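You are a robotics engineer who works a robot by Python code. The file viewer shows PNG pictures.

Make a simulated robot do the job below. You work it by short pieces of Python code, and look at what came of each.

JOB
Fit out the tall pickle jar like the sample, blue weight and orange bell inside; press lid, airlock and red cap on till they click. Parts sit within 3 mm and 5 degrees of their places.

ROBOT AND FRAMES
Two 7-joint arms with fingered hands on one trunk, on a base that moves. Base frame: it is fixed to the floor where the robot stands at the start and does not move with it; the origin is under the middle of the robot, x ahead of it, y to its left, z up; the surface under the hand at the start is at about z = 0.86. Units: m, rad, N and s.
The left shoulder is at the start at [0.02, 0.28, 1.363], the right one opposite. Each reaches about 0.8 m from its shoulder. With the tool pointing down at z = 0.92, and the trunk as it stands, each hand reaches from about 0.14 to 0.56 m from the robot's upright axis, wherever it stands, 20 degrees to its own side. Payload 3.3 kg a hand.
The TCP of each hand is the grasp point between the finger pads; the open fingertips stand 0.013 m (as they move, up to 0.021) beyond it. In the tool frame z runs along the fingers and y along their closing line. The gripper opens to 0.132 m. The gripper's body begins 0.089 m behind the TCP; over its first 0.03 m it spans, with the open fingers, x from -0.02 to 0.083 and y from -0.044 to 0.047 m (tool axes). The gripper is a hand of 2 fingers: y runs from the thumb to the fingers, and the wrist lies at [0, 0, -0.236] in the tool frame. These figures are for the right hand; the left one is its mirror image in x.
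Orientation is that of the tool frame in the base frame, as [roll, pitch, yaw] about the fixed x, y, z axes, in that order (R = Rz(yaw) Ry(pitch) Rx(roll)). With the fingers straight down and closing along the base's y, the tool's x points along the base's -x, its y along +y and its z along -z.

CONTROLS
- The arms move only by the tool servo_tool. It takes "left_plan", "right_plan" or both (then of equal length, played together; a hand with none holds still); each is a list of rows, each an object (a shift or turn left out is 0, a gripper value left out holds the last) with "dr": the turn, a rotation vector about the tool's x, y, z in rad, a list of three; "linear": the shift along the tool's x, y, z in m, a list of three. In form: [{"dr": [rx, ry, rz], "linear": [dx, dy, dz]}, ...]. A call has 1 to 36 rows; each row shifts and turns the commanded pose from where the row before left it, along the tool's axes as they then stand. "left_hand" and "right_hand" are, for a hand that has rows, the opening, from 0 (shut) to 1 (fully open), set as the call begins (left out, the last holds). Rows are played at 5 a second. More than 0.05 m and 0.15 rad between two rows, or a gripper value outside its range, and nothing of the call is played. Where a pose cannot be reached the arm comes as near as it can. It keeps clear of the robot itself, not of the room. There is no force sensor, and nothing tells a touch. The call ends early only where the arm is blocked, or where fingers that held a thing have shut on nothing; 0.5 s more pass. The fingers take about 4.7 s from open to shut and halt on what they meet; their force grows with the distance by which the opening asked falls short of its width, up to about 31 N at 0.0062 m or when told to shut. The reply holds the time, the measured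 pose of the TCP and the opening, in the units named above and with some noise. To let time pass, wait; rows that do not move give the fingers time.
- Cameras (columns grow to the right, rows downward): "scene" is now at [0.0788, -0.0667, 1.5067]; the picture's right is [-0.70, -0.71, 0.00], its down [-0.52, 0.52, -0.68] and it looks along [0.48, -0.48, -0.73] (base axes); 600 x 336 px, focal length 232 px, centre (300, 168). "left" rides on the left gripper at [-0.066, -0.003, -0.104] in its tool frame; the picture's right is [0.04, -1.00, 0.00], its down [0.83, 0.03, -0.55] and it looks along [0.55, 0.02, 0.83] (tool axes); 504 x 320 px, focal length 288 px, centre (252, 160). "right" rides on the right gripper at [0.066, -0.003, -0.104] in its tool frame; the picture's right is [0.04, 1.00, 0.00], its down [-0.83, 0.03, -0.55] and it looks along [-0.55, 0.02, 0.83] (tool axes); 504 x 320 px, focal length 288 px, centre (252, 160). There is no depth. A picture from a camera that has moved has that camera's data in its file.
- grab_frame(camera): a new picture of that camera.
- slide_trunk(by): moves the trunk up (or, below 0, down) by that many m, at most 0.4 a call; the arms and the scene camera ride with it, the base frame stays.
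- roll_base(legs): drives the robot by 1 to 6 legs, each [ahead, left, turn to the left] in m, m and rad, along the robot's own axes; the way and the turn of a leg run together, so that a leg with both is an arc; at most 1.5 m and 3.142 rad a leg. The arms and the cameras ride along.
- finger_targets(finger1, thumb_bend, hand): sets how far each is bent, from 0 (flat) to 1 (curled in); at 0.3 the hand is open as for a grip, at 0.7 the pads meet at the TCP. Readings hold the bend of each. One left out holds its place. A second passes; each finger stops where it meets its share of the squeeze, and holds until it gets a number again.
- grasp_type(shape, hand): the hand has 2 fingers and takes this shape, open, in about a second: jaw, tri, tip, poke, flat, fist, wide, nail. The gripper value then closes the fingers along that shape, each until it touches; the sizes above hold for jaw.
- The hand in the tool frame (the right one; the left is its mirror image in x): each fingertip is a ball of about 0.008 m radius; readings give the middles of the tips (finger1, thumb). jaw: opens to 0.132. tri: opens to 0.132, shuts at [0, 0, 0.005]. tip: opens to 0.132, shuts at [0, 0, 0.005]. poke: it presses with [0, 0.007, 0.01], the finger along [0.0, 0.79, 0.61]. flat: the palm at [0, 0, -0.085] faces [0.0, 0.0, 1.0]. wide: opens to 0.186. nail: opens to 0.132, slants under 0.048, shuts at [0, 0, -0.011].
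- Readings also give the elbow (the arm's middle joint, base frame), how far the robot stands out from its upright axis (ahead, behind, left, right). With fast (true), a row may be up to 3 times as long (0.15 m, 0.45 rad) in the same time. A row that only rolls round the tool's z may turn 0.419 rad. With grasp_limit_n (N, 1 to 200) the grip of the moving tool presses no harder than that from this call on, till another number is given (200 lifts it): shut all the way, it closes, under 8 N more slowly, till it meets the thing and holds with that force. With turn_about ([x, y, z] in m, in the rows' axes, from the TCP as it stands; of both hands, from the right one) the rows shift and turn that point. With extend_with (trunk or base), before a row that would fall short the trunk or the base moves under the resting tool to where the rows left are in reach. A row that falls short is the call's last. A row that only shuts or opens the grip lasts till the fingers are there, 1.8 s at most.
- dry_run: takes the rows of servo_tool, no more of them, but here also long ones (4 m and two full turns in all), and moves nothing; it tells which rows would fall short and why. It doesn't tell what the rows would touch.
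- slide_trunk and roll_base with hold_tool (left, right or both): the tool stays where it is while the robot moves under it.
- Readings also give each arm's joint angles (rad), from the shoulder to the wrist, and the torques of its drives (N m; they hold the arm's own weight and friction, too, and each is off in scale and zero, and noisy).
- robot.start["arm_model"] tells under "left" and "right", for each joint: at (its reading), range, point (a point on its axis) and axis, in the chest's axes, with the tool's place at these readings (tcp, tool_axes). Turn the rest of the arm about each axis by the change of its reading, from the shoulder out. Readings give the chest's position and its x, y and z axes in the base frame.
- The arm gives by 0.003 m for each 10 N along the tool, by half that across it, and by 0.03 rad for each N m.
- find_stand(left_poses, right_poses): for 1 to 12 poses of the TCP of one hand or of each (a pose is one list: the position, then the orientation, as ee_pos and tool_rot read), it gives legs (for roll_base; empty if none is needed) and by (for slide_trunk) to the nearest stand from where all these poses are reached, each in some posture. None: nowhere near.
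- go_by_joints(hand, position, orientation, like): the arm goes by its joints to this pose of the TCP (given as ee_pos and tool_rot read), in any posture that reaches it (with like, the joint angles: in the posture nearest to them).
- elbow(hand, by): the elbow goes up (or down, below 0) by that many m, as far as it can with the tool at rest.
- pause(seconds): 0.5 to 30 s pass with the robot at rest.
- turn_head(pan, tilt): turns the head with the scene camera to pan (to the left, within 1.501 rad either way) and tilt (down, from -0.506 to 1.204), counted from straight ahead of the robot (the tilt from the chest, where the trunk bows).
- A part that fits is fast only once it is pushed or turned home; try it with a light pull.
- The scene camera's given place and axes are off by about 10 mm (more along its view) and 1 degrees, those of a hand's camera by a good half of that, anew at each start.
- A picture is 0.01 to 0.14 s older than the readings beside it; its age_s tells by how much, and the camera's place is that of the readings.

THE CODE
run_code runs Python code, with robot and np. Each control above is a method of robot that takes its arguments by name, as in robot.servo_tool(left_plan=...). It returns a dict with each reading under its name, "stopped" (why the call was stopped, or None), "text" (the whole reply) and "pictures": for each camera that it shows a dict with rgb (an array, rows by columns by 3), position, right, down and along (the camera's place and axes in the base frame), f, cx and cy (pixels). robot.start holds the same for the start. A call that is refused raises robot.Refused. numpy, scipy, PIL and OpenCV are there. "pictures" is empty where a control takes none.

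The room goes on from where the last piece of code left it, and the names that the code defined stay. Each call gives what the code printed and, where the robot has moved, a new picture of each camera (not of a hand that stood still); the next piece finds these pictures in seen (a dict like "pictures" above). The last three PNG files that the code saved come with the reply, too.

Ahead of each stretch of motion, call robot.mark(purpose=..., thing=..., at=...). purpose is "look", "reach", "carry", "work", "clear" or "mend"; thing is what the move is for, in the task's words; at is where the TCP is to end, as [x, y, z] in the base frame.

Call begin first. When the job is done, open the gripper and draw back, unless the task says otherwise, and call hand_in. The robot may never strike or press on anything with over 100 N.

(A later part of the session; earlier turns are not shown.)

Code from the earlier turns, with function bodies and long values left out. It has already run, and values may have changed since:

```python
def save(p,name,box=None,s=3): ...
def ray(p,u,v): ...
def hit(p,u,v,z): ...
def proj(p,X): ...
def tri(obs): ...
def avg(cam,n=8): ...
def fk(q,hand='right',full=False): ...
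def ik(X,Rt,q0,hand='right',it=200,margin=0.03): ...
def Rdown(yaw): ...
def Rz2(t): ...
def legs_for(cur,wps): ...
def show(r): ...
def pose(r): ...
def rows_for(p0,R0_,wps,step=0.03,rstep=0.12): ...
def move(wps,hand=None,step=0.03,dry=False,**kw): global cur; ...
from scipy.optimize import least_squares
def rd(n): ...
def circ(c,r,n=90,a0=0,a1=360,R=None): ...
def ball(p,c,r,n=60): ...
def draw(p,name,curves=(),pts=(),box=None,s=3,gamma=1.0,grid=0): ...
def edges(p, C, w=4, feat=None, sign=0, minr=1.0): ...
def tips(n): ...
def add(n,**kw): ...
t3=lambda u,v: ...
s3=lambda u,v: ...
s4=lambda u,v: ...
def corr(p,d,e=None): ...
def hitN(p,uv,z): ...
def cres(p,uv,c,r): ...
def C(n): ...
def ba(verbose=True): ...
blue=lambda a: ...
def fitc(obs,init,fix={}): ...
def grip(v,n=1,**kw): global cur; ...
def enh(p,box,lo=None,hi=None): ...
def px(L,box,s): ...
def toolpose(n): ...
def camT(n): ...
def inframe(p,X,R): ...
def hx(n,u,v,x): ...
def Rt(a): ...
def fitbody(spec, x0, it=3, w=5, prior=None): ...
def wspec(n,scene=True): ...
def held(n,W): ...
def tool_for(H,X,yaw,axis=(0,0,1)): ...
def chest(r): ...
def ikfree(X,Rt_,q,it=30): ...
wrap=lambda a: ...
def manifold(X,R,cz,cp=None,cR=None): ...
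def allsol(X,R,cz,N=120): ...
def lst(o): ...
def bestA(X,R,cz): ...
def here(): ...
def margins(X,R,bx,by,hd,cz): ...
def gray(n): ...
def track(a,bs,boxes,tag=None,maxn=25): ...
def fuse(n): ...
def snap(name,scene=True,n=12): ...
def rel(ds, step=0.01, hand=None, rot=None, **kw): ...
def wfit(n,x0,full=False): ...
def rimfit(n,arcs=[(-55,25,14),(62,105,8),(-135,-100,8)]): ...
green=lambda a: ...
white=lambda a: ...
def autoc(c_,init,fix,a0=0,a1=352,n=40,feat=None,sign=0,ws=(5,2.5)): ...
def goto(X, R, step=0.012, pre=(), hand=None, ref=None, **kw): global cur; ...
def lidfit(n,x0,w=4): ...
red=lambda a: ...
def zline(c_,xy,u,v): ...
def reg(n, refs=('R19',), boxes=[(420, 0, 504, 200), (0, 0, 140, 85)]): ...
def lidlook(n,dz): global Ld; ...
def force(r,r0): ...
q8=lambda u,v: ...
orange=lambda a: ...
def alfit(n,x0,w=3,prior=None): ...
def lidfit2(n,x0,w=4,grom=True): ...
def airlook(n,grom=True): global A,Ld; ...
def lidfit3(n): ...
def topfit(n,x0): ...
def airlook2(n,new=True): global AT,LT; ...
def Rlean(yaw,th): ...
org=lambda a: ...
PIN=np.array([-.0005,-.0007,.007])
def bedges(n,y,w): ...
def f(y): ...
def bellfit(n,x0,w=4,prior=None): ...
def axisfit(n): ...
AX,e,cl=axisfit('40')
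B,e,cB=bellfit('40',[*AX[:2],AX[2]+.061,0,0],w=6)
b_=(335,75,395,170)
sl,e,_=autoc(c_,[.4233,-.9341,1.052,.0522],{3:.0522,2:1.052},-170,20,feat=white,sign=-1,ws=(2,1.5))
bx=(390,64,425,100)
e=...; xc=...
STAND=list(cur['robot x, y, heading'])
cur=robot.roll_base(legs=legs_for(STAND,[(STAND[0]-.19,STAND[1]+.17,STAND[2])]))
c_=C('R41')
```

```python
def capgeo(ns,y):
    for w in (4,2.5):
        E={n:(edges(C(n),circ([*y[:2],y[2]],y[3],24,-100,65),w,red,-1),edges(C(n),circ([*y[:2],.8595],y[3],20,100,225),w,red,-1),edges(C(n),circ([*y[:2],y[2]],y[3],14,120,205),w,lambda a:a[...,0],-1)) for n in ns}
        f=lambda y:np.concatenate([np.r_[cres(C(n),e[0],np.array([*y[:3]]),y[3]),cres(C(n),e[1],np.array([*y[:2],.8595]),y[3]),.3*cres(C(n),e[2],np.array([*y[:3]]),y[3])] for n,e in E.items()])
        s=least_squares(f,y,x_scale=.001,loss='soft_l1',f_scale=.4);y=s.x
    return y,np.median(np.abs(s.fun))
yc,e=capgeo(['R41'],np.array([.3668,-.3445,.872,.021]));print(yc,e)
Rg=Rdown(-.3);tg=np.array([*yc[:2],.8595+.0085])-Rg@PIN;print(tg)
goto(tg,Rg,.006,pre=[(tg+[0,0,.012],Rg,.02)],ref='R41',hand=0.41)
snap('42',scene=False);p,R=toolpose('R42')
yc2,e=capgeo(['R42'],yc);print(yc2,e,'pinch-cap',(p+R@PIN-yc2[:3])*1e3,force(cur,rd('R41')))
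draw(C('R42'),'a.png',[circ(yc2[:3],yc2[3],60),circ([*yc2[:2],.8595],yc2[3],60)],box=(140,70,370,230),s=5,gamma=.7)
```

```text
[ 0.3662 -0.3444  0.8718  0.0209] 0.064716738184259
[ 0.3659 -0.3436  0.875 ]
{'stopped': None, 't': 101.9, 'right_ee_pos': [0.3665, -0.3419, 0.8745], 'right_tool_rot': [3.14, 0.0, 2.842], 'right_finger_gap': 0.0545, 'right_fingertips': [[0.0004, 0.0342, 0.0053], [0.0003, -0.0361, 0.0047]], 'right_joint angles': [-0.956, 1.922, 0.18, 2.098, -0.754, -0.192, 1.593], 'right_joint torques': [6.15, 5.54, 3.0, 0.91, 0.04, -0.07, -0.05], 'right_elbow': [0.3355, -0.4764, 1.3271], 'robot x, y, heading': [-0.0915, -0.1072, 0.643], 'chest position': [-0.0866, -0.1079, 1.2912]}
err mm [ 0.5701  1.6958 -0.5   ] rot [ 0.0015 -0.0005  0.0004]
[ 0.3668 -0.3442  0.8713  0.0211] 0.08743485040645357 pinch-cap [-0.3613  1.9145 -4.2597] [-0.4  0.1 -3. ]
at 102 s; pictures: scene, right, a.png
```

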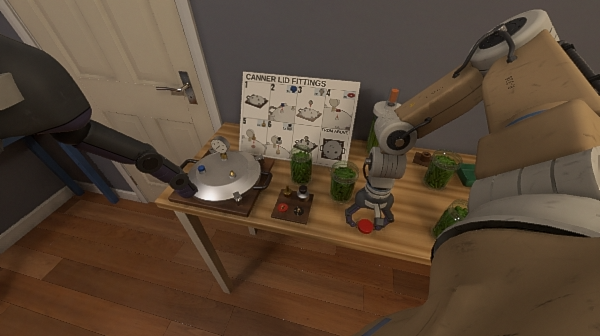

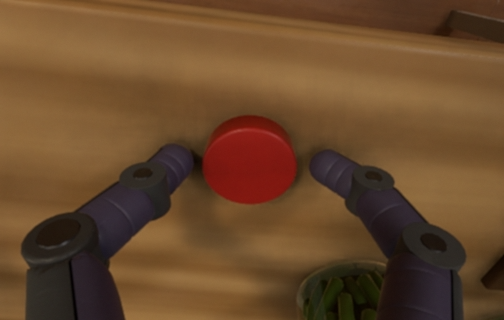

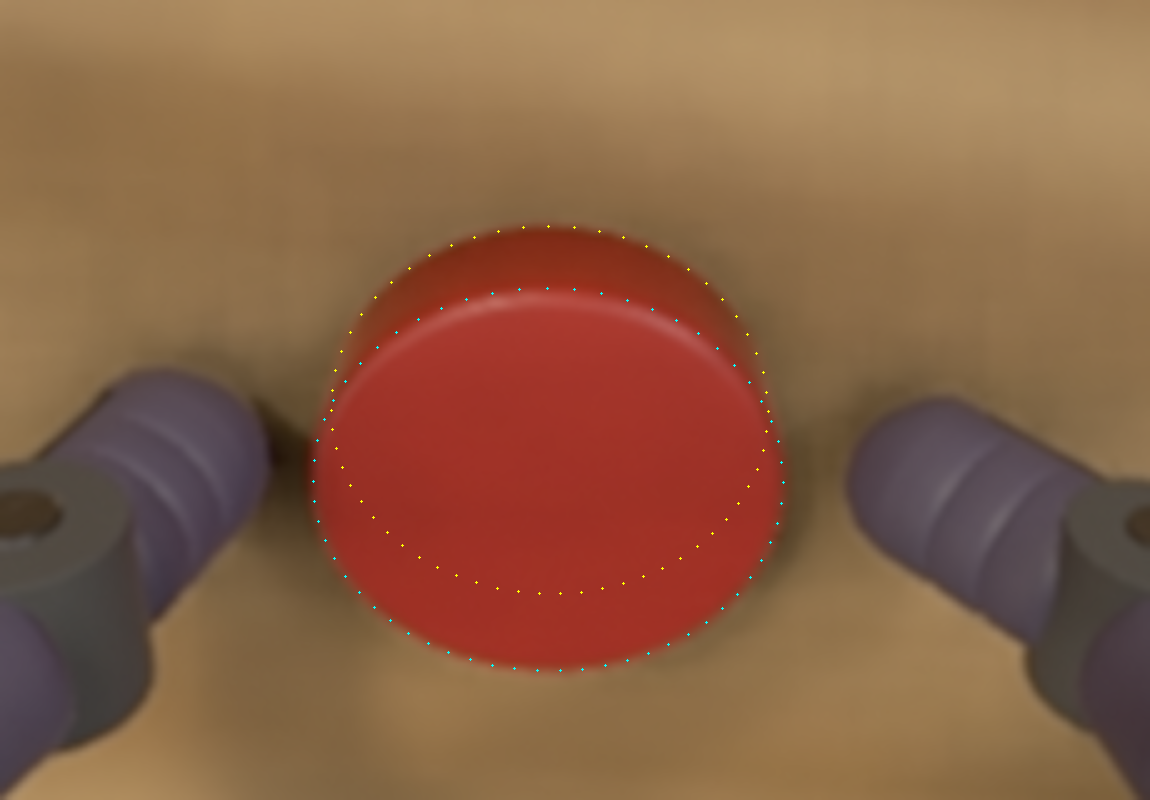

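```python
rel([(.0002,-.0011,0)]*4,hand=0,grasp_limit_n=12)
def capfit(n,x0,w=4,prior=None):
    c_=C('R'+n);s=[(c_,0,.021,-80,45,red,-1),(c_,-.012,.021,100,225,red,-1),(c_,0,.021,115,210,lambda a:a[...,0],-1)]
    return fitbody(s,np.array(x0,float),w=w,prior=prior)
snap('43',scene=False);K,e,cK=capfit('43',[*yc2[:3],0,0]);K43=K.copy();H=held('R43',K);print(K,e,H)
robot.mark(purpose='carry',thing='red cap',at=[0.69,-0.51,1.126])
rel([(0,0,.006,.006),(0,0,.03,.012)])
snap('44',scene=False);p,R=toolpose('R44');K,e,cK=capfit('44',[*(p+R@H[0]),0,0]);print(K,e,held('R44',K))
draw(C('R44'),'a.png',cK,box=(140,70,370,230),s=5,gamma=.7)
```

```text
{'stopped': None, 't': 103.2, 'right_ee_pos': [0.3662, -0.3443, 0.8734], 'right_tool_rot': [3.14, 0.0, 2.842], 'right_finger_gap': 0.0395, 'right_fingertips': [[-0.0005, 0.0272, 0.0038], [-0.0005, -0.0259, 0.0043]], 'right_joint angles': [-0.942, 1.911, 0.171, 2.096, -0.759, -0.192, 1.583], 'right_joint torques': [5.92, 5.46, 3.18, 0.9, 0.02, -0.05, -0.02], 'right_elbow': [0.334, -0.4766, 1.3261], 'robot x, y, heading': [-0.0915, -0.1072, 0.643], 'chest position': [-0.0865, -0.108, 1.2912]}
err mm [-0.5 -1.3 -1.1] rot [0. 0. 0.]
[ 0.3662 -0.3449  0.8717  0.003   0.0074] 0.06 (array([ 0.    , -0.0004,  0.0019]), array([-0.0082,  0.001 , -1.    ]))
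{'stopped': None, 't': 104.8, 'right_ee_pos': [0.3688, -0.3433, 0.9039], 'right_tool_rot': [3.138, 0.0, 2.841], 'right_finger_gap': 0.0387, 'right_fingertips': [[-0.0004, 0.027, 0.0046], [-0.0005, -0.0259, 0.0043]], 'right_joint angles': [-0.737, 1.876, 0.106, 2.15, -0.887, -0.147, 1.606], 'right_joint torques': [5.13, 8.2, 3.74, 0.46, 0.05, 0.05, -0.05], 'right_elbow': [0.3241, -0.4915, 1.3399], 'robot x, y, heading': [-0.0915, -0.1072, 0.643], 'chest position': [-0.0866, -0.1081, 1.2912]}
err mm [2.6 1.  0.5] rot [ 0.0019 -0.0006 -0.001 ]
[ 0.3683 -0.3444  0.9015  0.0008  0.0146] 0.07 (array([ 0.    , -0.0005,  0.002 ]), array([-0.0136,  0.0057, -0.9999]))
at 105 s; pictures: scene, right, a.png
```

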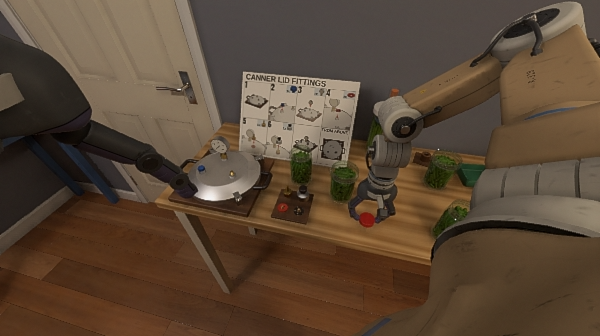

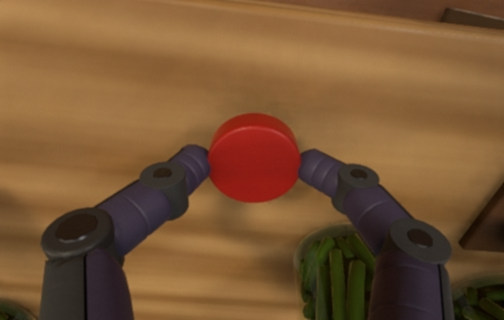

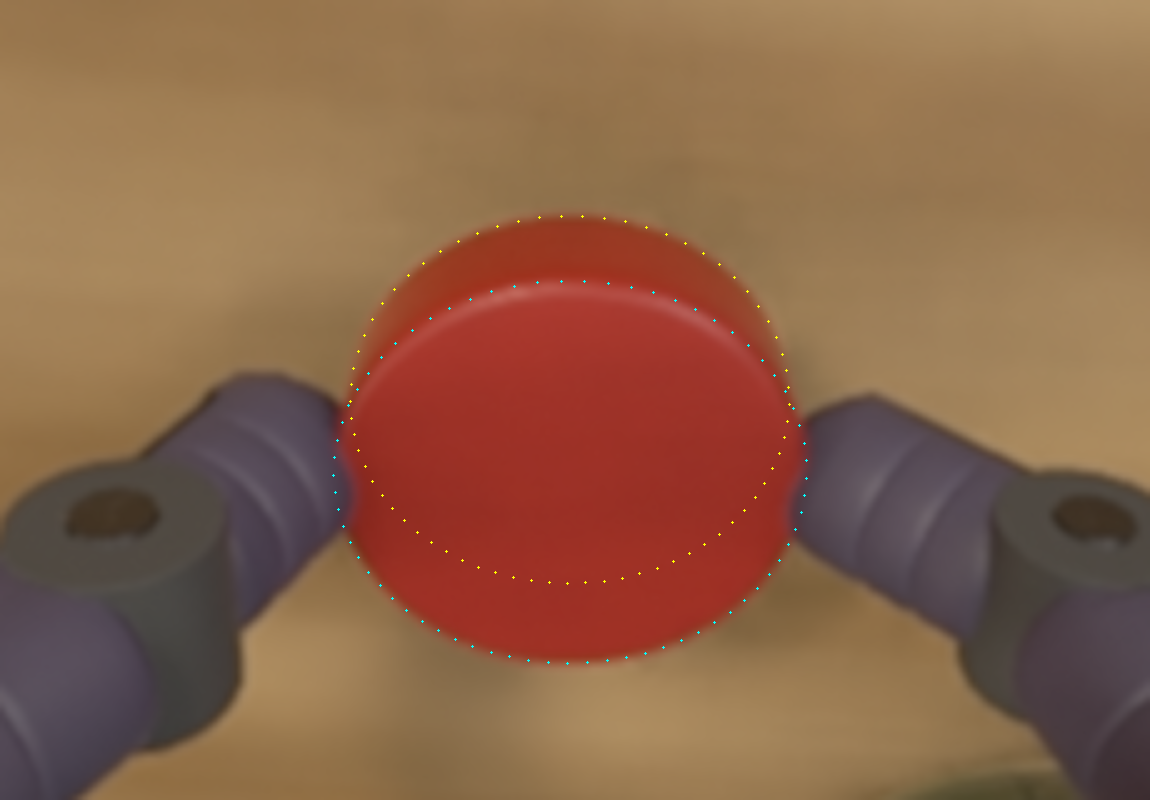

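```python
Kb=K.copy();Kb[3:]-=K43[3:];H=held('R44',Kb)
goto([.455,-.338,1.16],Rdown(-.3),.03,pre=[([.38,-.343,1.0],Rdown(-.3)),([.43,-.34,1.09],Rdown(-.3))],ref='R44')
assert abs(cur['right_ee_pos'][2]-1.16)<.005
cur=robot.roll_base(legs=legs_for(cur['robot x, y, heading'],[STAND]));show(cur)
tg=tool_for(H,[.6906,-.5096,1.1198+.012+.007],-.3)
goto(*tg,.008,pre=[(tg[0]+[-.012,0,.012],tg[1],.02)])
def caplook(n,w=4):
    global K,AX
    snap(n,n=16);p,R=toolpose('R'+n);AX,e,cl=axisfit(n)
    K,e2,cK=capfit(n,[*(p+R@H[0]),0,0.007],w);print('axis',AX,e,'cap',K,e2,'off mm',(K[:3]-AX[:3])*1e3,'held',held('R'+n,K)[0],'F',force(cur,rd('R45')))
    bx=(140,10,370,230);draw(enh(C('R'+n),bx),'a.png',cK+cl+[circ(AX[:3]+[0,0,.068],.018)],box=bx,s=5)
    u,v=proj(C('S'+n),AX[:3]).astype(int);b_=(u-28,v-55,u+35,v+25);draw(enh(C('S'+n),b_),'b.png',[],box=b_,s=12)
caplook('45')
```

```text
{'stopped': None, 't': 108.1, 'right_ee_pos': [0.4524, -0.3383, 1.161], 'right_tool_rot': [3.138, 0.0, 2.842], 'right_finger_gap': 0.0387, 'right_fingertips': [[-0.0004, 0.027, 0.0046], [-0.0005, -0.0259, 0.0043]], 'right_joint angles': [-0.133, 2.332, 0.052, 1.82, -1.211, 0.688, 1.401], 'right_joint torques': [6.58, 8.97, 3.66, -2.52, -0.07, -0.04, 0.03], 'right_elbow': [0.2633, -0.4542, 1.4855], 'robot x, y, heading': [-0.0915, -0.1072, 0.643], 'chest position': [-0.0866, -0.1079, 1.2914]}
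err mm [-2.6 -0.3  1. ] rot [ 0.0034 -0.0011  0.0004]
{'stopped': None, 't': 110.4, 'right_ee_pos': [0.6457, -0.5152, 1.1579], 'right_tool_rot': [3.136, -0.002, 2.84], 'right_finger_gap': 0.0387, 'right_fingertips': [[-0.0004, 0.027, 0.0046], [-0.0005, -0.0259, 0.0043]], 'right_joint angles': [-0.138, 2.332, 0.054, 1.817, -1.21, 0.689, 1.4], 'right_joint torques': [6.58, 9.96, 4.07, -2.47, -0.06, -0.07, 0.01], 'right_elbow': [0.454, -0.6296, 1.4874], 'robot x, y, heading': [0.0955, -0.2866, 0.641], 'chest position': [0.1047, -0.2846, 1.2919]}
{'stopped': None, 't': 111.8, 'right_ee_pos': [0.6883, -0.507, 1.1421], 'right_tool_rot': [3.138, 0.006, 2.837], 'right_finger_gap': 0.0387, 'right_fingertips': [[-0.0004, 0.027, 0.0046], [-0.0005, -0.0259, 0.0043]], 'right_joint angles': [-0.346, 2.363, 0.08, 1.611, -1.127, 0.707, 1.335], 'right_joint torques': [8.3, 8.68, 3.31, -2.99, 0.04, -0.1, -0.04], 'right_elbow': [0.4841, -0.6008, 1.4788], 'robot x, y, heading': [0.0952, -0.2863, 0.641], 'chest position': [0.1051, -0.2836, 1.2919]}
err mm [-2.4535  2.1721  1.3188] rot [-0.0028  0.0004 -0.0046]
axis [ 0.6892 -0.5088  1.0527  0.     -0.0001] 0.23 cap [ 0.6885 -0.5082  1.1399  0.0002  0.0011] 0.12 off mm [-0.6888  0.5298 87.2062] held [-0.     -0.0005  0.002 ] F [0. 0. 0.]
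at 112 s; pictures: scene, right, left, a.png, b.png
```

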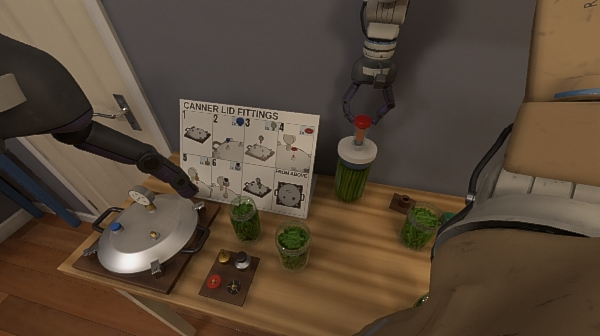

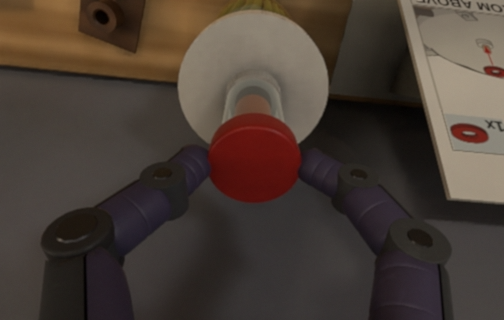

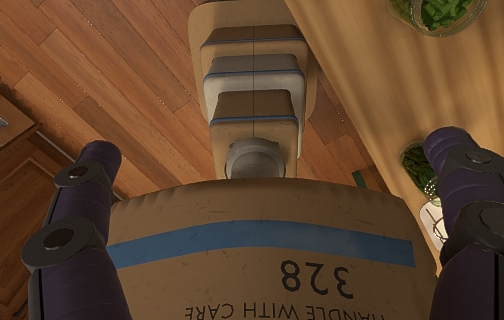

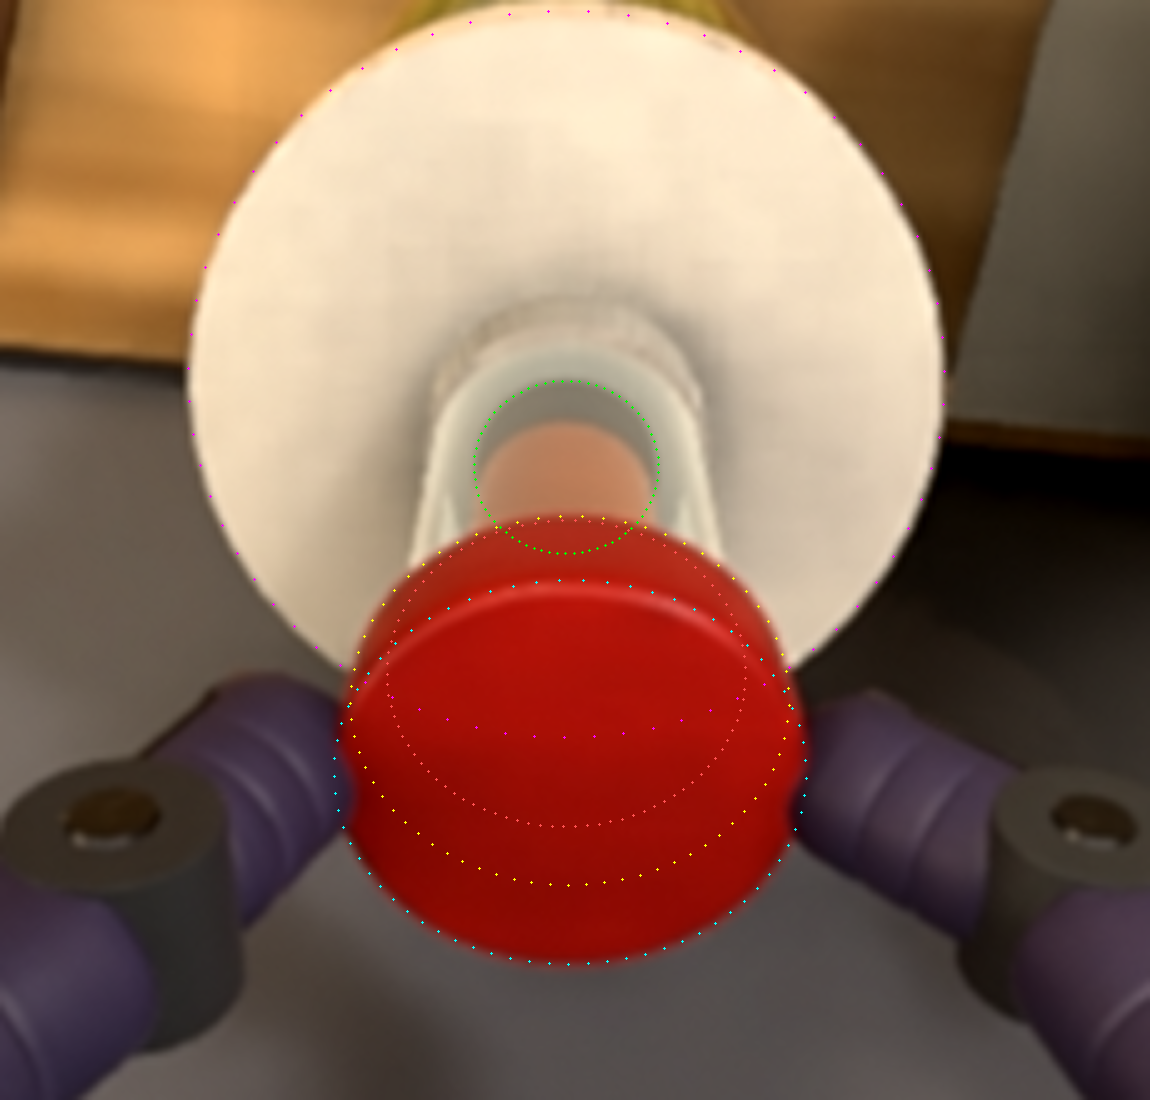

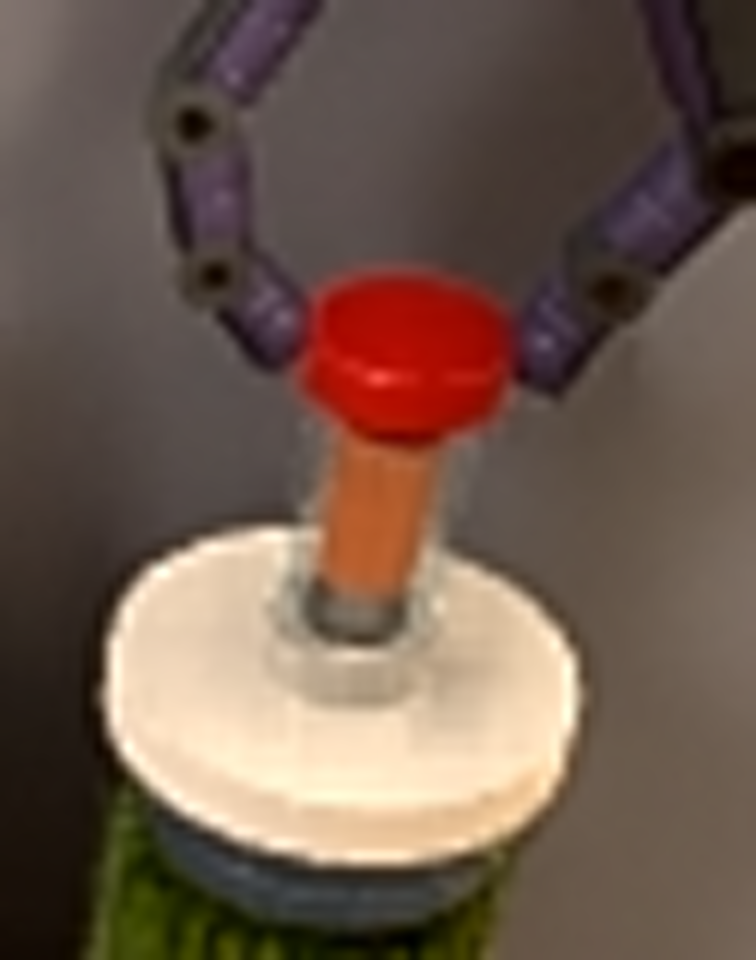

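```python
rel([(.0009,-.0005,-.0055,.003)])
caplook('46')
d=AX[:2]-K[:2]
if np.linalg.norm(d)<.0012:
    rel([(*d,-.0008),(*d,-.008,.002)])
    caplook('47')
```

```text
{'stopped': None, 't': 112.5, 'right_ee_pos': [0.6896, -0.5088, 1.1356], 'right_tool_rot': [3.137, 0.006, 2.84], 'right_finger_gap': 0.0387, 'right_fingertips': [[-0.0004, 0.027, 0.0046], [-0.0005, -0.0259, 0.0043]], 'right_joint angles': [-0.353, 2.354, 0.082, 1.616, -1.121, 0.693, 1.342], 'right_joint torques': [8.35, 8.77, 3.61, -2.56, -0.03, -0.09, 0.04], 'right_elbow': [0.4882, -0.6003, 1.4769], 'robot x, y, heading': [0.0952, -0.2863, 0.641], 'chest position': [0.105, -0.2838, 1.2919]}
err mm [ 0.4 -1.3 -1. ] rot [ 0.001  -0.0003  0.003 ]
axis [ 0.6895 -0.5092  1.0516 -0.     -0.0001] 0.22 cap [ 0.6892 -0.5088  1.134   0.0012  0.0015] 0.12 off mm [-0.3408  0.3865 82.4243] held [-0.     -0.0005  0.002 ] F [-0.3  0.   0.2]
{'stopped': None, 't': 114.1, 'right_ee_pos': [0.6902, -0.5092, 1.1282], 'right_tool_rot': [3.135, 0.006, 2.84], 'right_finger_gap': 0.0387, 'right_fingertips': [[-0.0004, 0.027, 0.0046], [-0.0005, -0.0259, 0.0043]], 'right_joint angles': [-0.363, 2.337, 0.082, 1.623, -1.108, 0.672, 1.347], 'right_joint torques': [8.25, 8.98, 3.13, -2.94, -0.24, -0.28, -0.01], 'right_elbow': [0.4886, -0.6042, 1.4705], 'robot x, y, heading': [0.0952, -0.2863, 0.641], 'chest position': [0.1047, -0.2835, 1.2919]}
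err mm [ 0.2592 -0.0135  0.6   ] rot [ 0.0019 -0.0006  0.    ]
axis [ 0.6894 -0.5094  1.0521  0.     -0.0001] 0.21 cap [ 0.6895 -0.5098  1.1266  0.0096  0.0346] 0.11 off mm [ 0.1132 -0.421  74.4639] held [ 0.0001 -0.0002  0.0018] F [ 0.  -1.2  0.5]
at 114 s; pictures: scene, right, a.png, b.png
```

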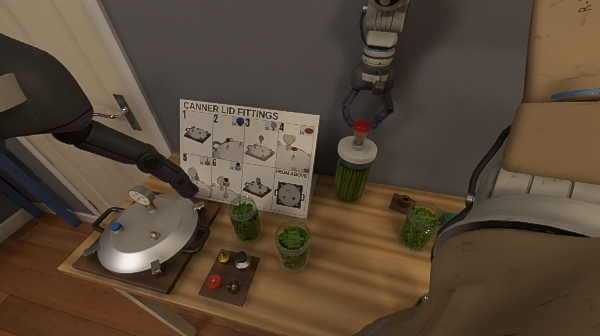

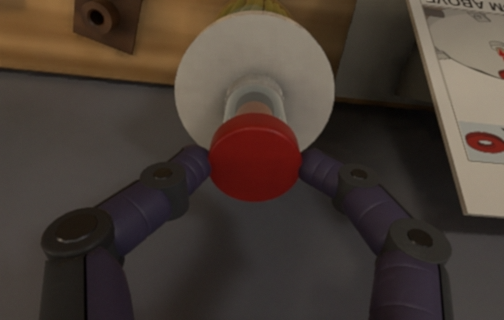

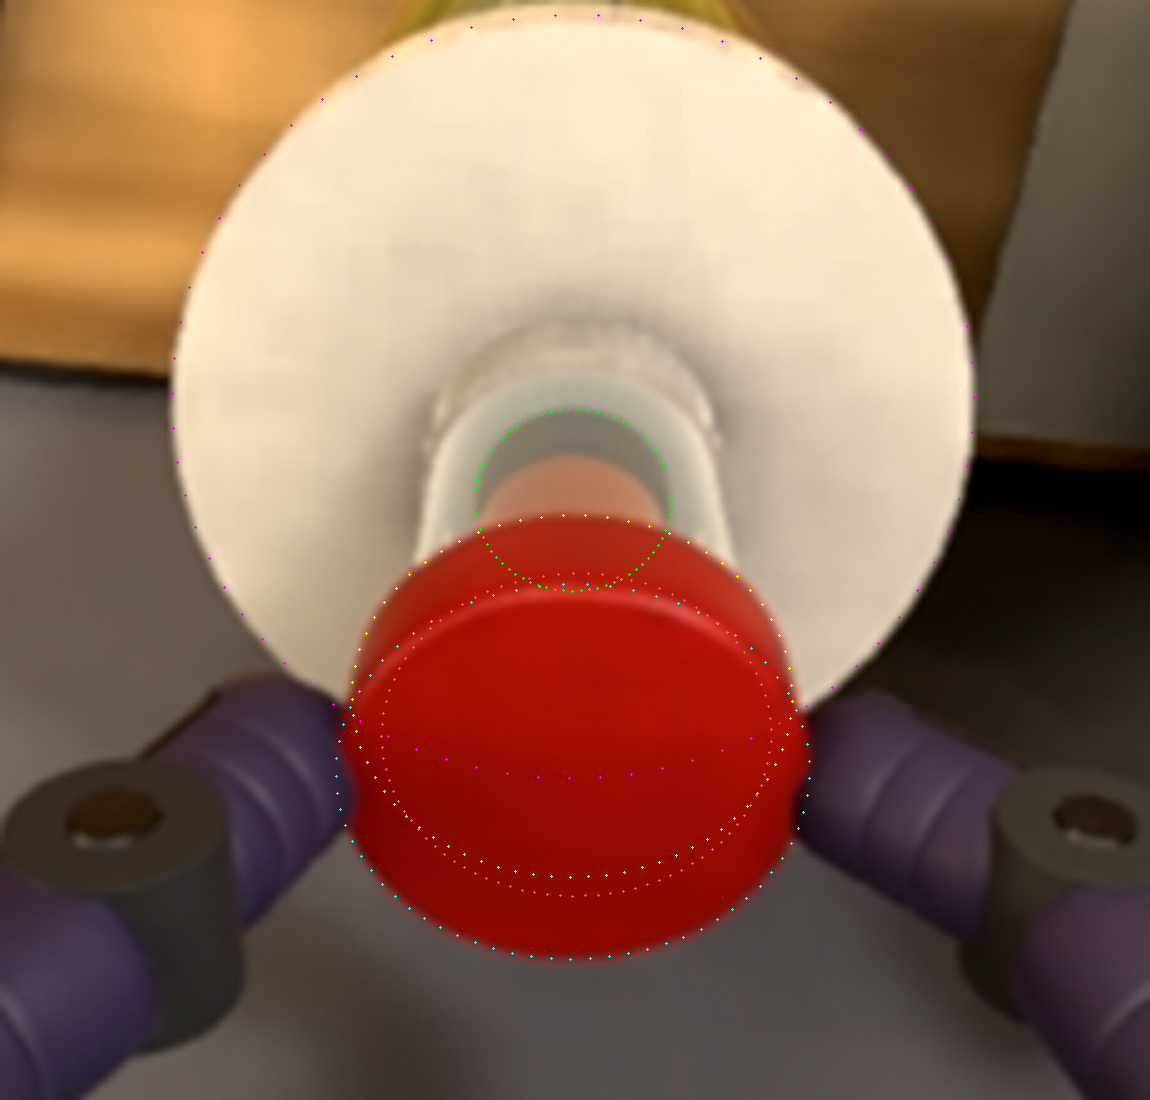

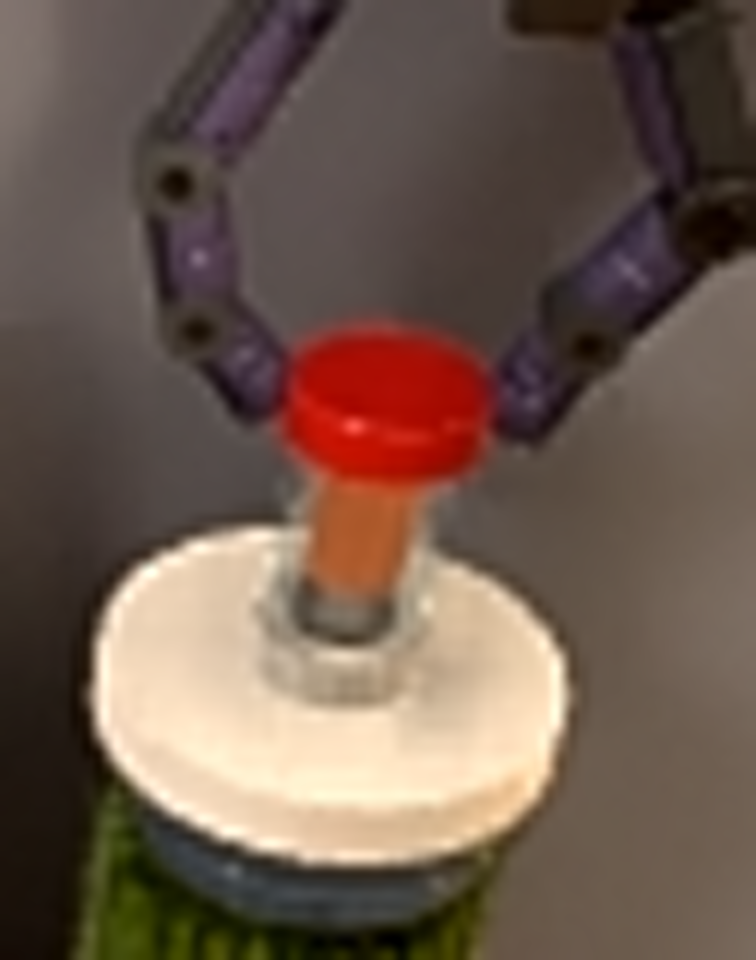

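```python
robot.mark(purpose='work',thing='red cap',at=[0.69,-0.509,1.123])
rel([(-.0001,.0002,-.010,.0015)],hand=0,grasp_limit_n=22)
caplook('48',6)
```

```text
{'stopped': None, 't': 116.1, 'right_ee_pos': [0.6892, -0.5086, 1.123], 'right_tool_rot': [3.135, 0.008, 2.838], 'right_finger_gap': 0.0384, 'right_fingertips': [[-0.0002, 0.0267, 0.0035], [-0.0006, -0.0245, 0.004]], 'right_joint angles': [-0.377, 2.328, 0.086, 1.625, -1.098, 0.658, 1.354], 'right_joint torques': [4.51, 7.13, 2.29, -1.88, 0.46, -0.39, -0.05], 'right_elbow': [0.4911, -0.6052, 1.4692], 'robot x, y, heading': [0.0952, -0.2863, 0.641], 'chest position': [0.103, -0.2823, 1.2929]}
err mm [-0.9  0.4  4.8] rot [-0.0006 -0.0019 -0.002 ]
axis [ 0.6891 -0.5091  1.0515 -0.     -0.0001] 0.24 cap [ 0.6889 -0.5089  1.124   0.0012  0.0142] 0.13 off mm [-0.1887  0.1919 72.5469] held [ 0.0004 -0.0002 -0.0013] F [  2.    0.9 -10.5]
at 116 s; pictures: scene, right, a.png, b.png
```

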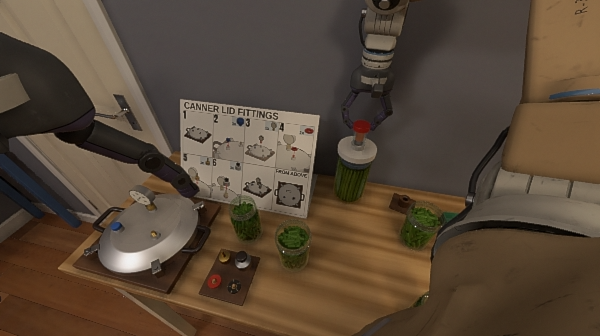

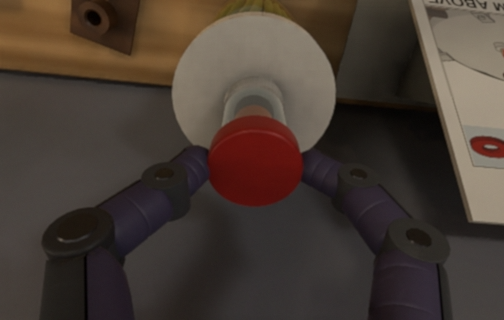

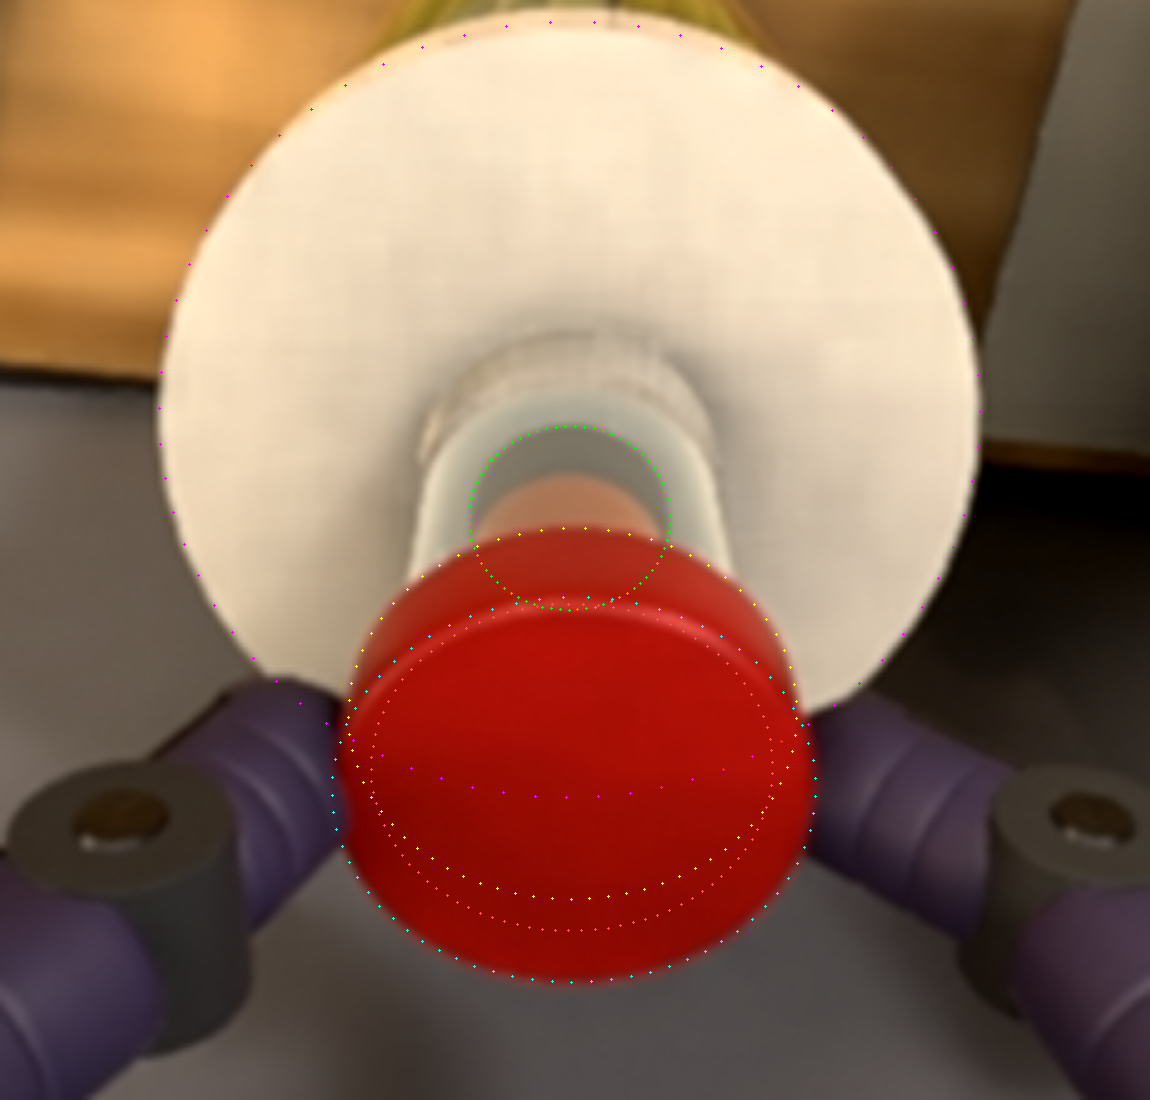

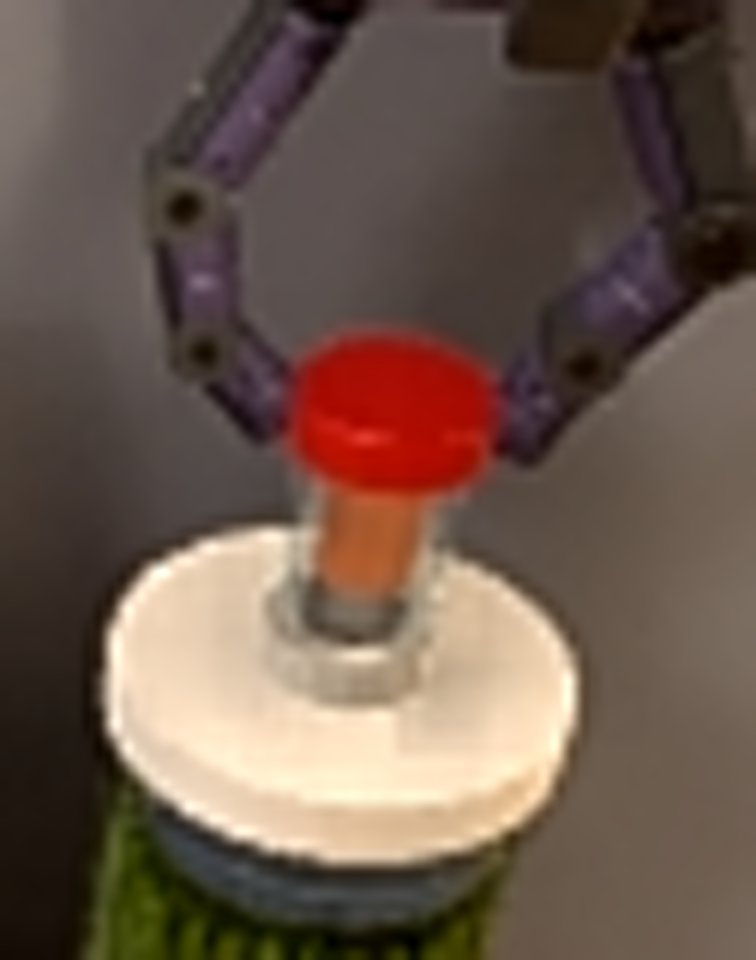

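```python
H=held('R48',K)
rel([(0,0,-.003,.0015)],hand=0,grasp_limit_n=30)
caplook('49',6);H=held('R49',K)
rel([(0,0,.006,.003),(0,0,.012,.0015)],hand=0,grasp_limit_n=3)
caplook('50',7)
```

```text
{'stopped': None, 't': 116.7, 'right_ee_pos': [0.6897, -0.5099, 1.1232], 'right_tool_rot': [3.137, 0.013, 2.837], 'right_finger_gap': 0.0387, 'right_fingertips': [[-0.0001, 0.0261, 0.0038], [-0.0006, -0.0245, 0.004]], 'right_joint angles': [-0.379, 2.327, 0.087, 1.628, -1.096, 0.653, 1.358], 'right_joint torques': [2.93, 6.03, 1.91, -0.75, 0.49, 0.09, -0.03], 'right_elbow': [0.4911, -0.6052, 1.4692], 'robot x, y, heading': [0.0952, -0.2864, 0.641], 'chest position': [0.1025, -0.2825, 1.293]}
err mm [ 0.5 -1.3  3.2] rot [-0.0034 -0.0042 -0.001 ]
axis [ 0.6895 -0.5096  1.0517 -0.     -0.0001] 0.21 cap [ 0.6892 -0.5093  1.1243 -0.0006  0.0106] 0.1 off mm [-0.2834  0.3408 72.5917] held [ 0.0001 -0.0002 -0.002 ] F [  0.4   2.  -14.6]
{'stopped': None, 't': 118.2, 'right_ee_pos': [0.6904, -0.5082, 1.1258], 'right_tool_rot': [3.137, 0.005, 2.839], 'right_finger_gap': 0.0387, 'right_fingertips': [[0.0005, 0.029, 0.0062], [-0.0006, -0.0266, 0.0053]], 'right_joint angles': [-0.363, 2.335, 0.084, 1.628, -1.108, 0.668, 1.351], 'right_joint torques': [8.96, 10.33, 3.68, -3.34, -0.19, -0.11, -0.02], 'right_elbow': [0.4876, -0.604, 1.4729], 'robot x, y, heading': [0.0952, -0.2863, 0.641], 'chest position': [0.1054, -0.2838, 1.2934]}
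err mm [ 0.7  1.7 -9.4] rot [0.0024 0.0076 0.002 ]
axis [ 0.6901 -0.5088  1.0514  0.     -0.0001] 0.26 cap [ 0.6898 -0.5088  1.1238  0.0052  0.0113] 0.12 off mm [-0.2623  0.0264 72.438 ] held [0.0003 0.0002 0.0028] F [-0.5 -0.8  3.9]
at 118 s; pictures: scene, right, a.png, b.png
```

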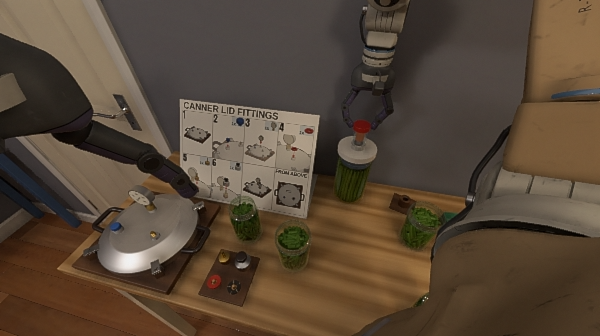

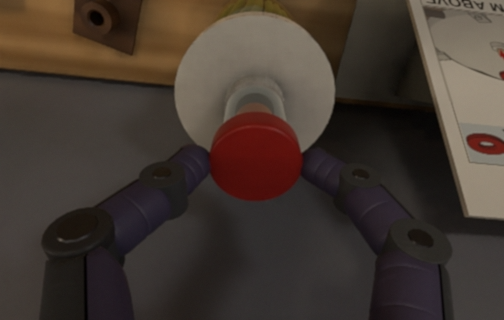

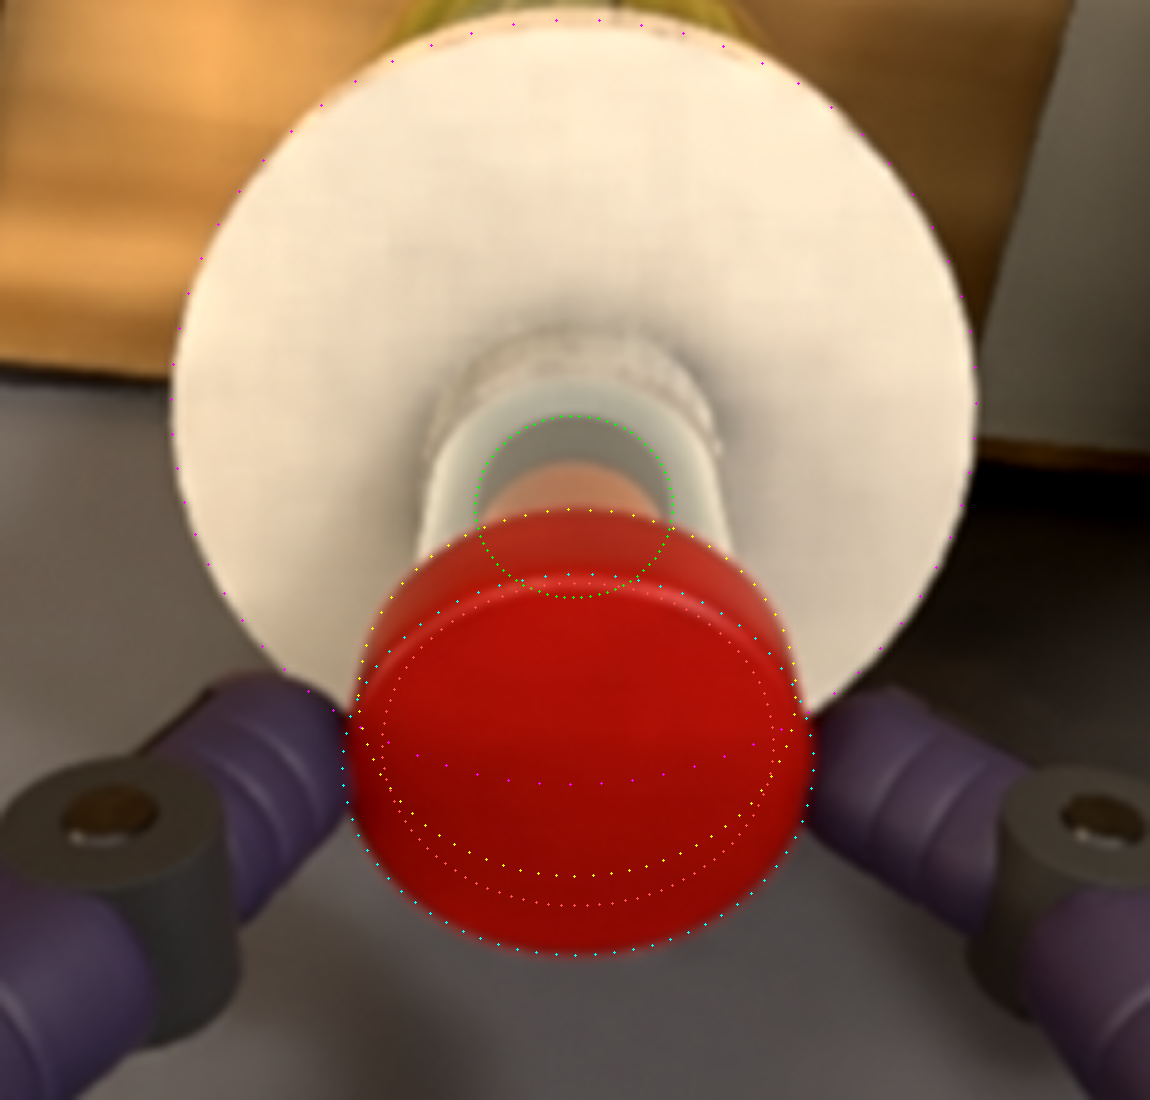

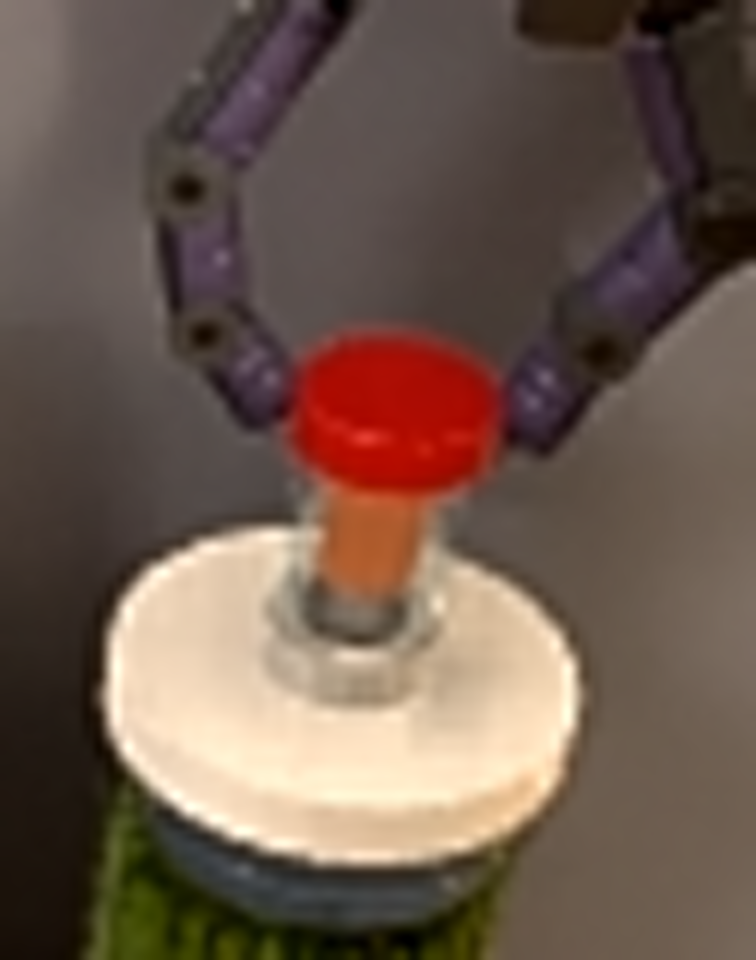

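```python
robot.mark(purpose='clear',thing='red cap',at=[0.56,-0.55,1.16])
p,R=pose(cur)
w=[(p-[0,0,.001],R),(p-[0,0,.001],R),(p+[-.004,0,.03],R,.016),(np.array([.56,-.55,1.16]),R,.025)]
t=move(w,dry=True);print(t)
assert 'every row' in t
move(w,hand=0.75,grasp_limit_n=200)
snap('51',n=24)
J3=np.array([.6905,-.5096,1.0516])
cv_=[circ(J3,.0522),circ(J3+[0,0,.072],.021,50),circ(J3+[0,0,.0265],.0107,30),circ([*J3[:2],1.0149],.0414)]
draw(C('R51'),'a.png',cv_,box=(270,90,504,320),s=5,gamma=.7)
draw(C('S51'),'b.png',[],s=3,gamma=.8)
```

```text
every row is in reach
right fingertips at the last pose, as now bent (base frame): [[0.568, -0.524, 1.156], [0.552, -0.577, 1.157]]
{'stopped': None, 't': 122.0, 'right_ee_pos': [0.56, -0.5513, 1.1621], 'right_tool_rot': [3.135, 0.008, 2.84], 'right_finger_gap': 0.0944, 'right_fingertips': [[-0.0005, 0.0568, 0.0045], [0.0004, -0.0585, 0.0045]], 'right_joint angles': [0.314, 2.306, -0.162, 2.201, -1.265, 0.663, 1.504], 'right_joint torques': [2.61, 9.39, 3.46, -2.82, -0.07, 0.09, -0.04], 'right_elbow': [0.391, -0.6878, 1.4832], 'robot x, y, heading': [0.0952, -0.2863, 0.641], 'chest position': [0.1032, -0.2832, 1.2923]}
err mm [ 0.  -1.3  2.1] rot [ 0.001  -0.0035  0.001 ]
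at 122 s; pictures: scene, right, a.png, b.png
```

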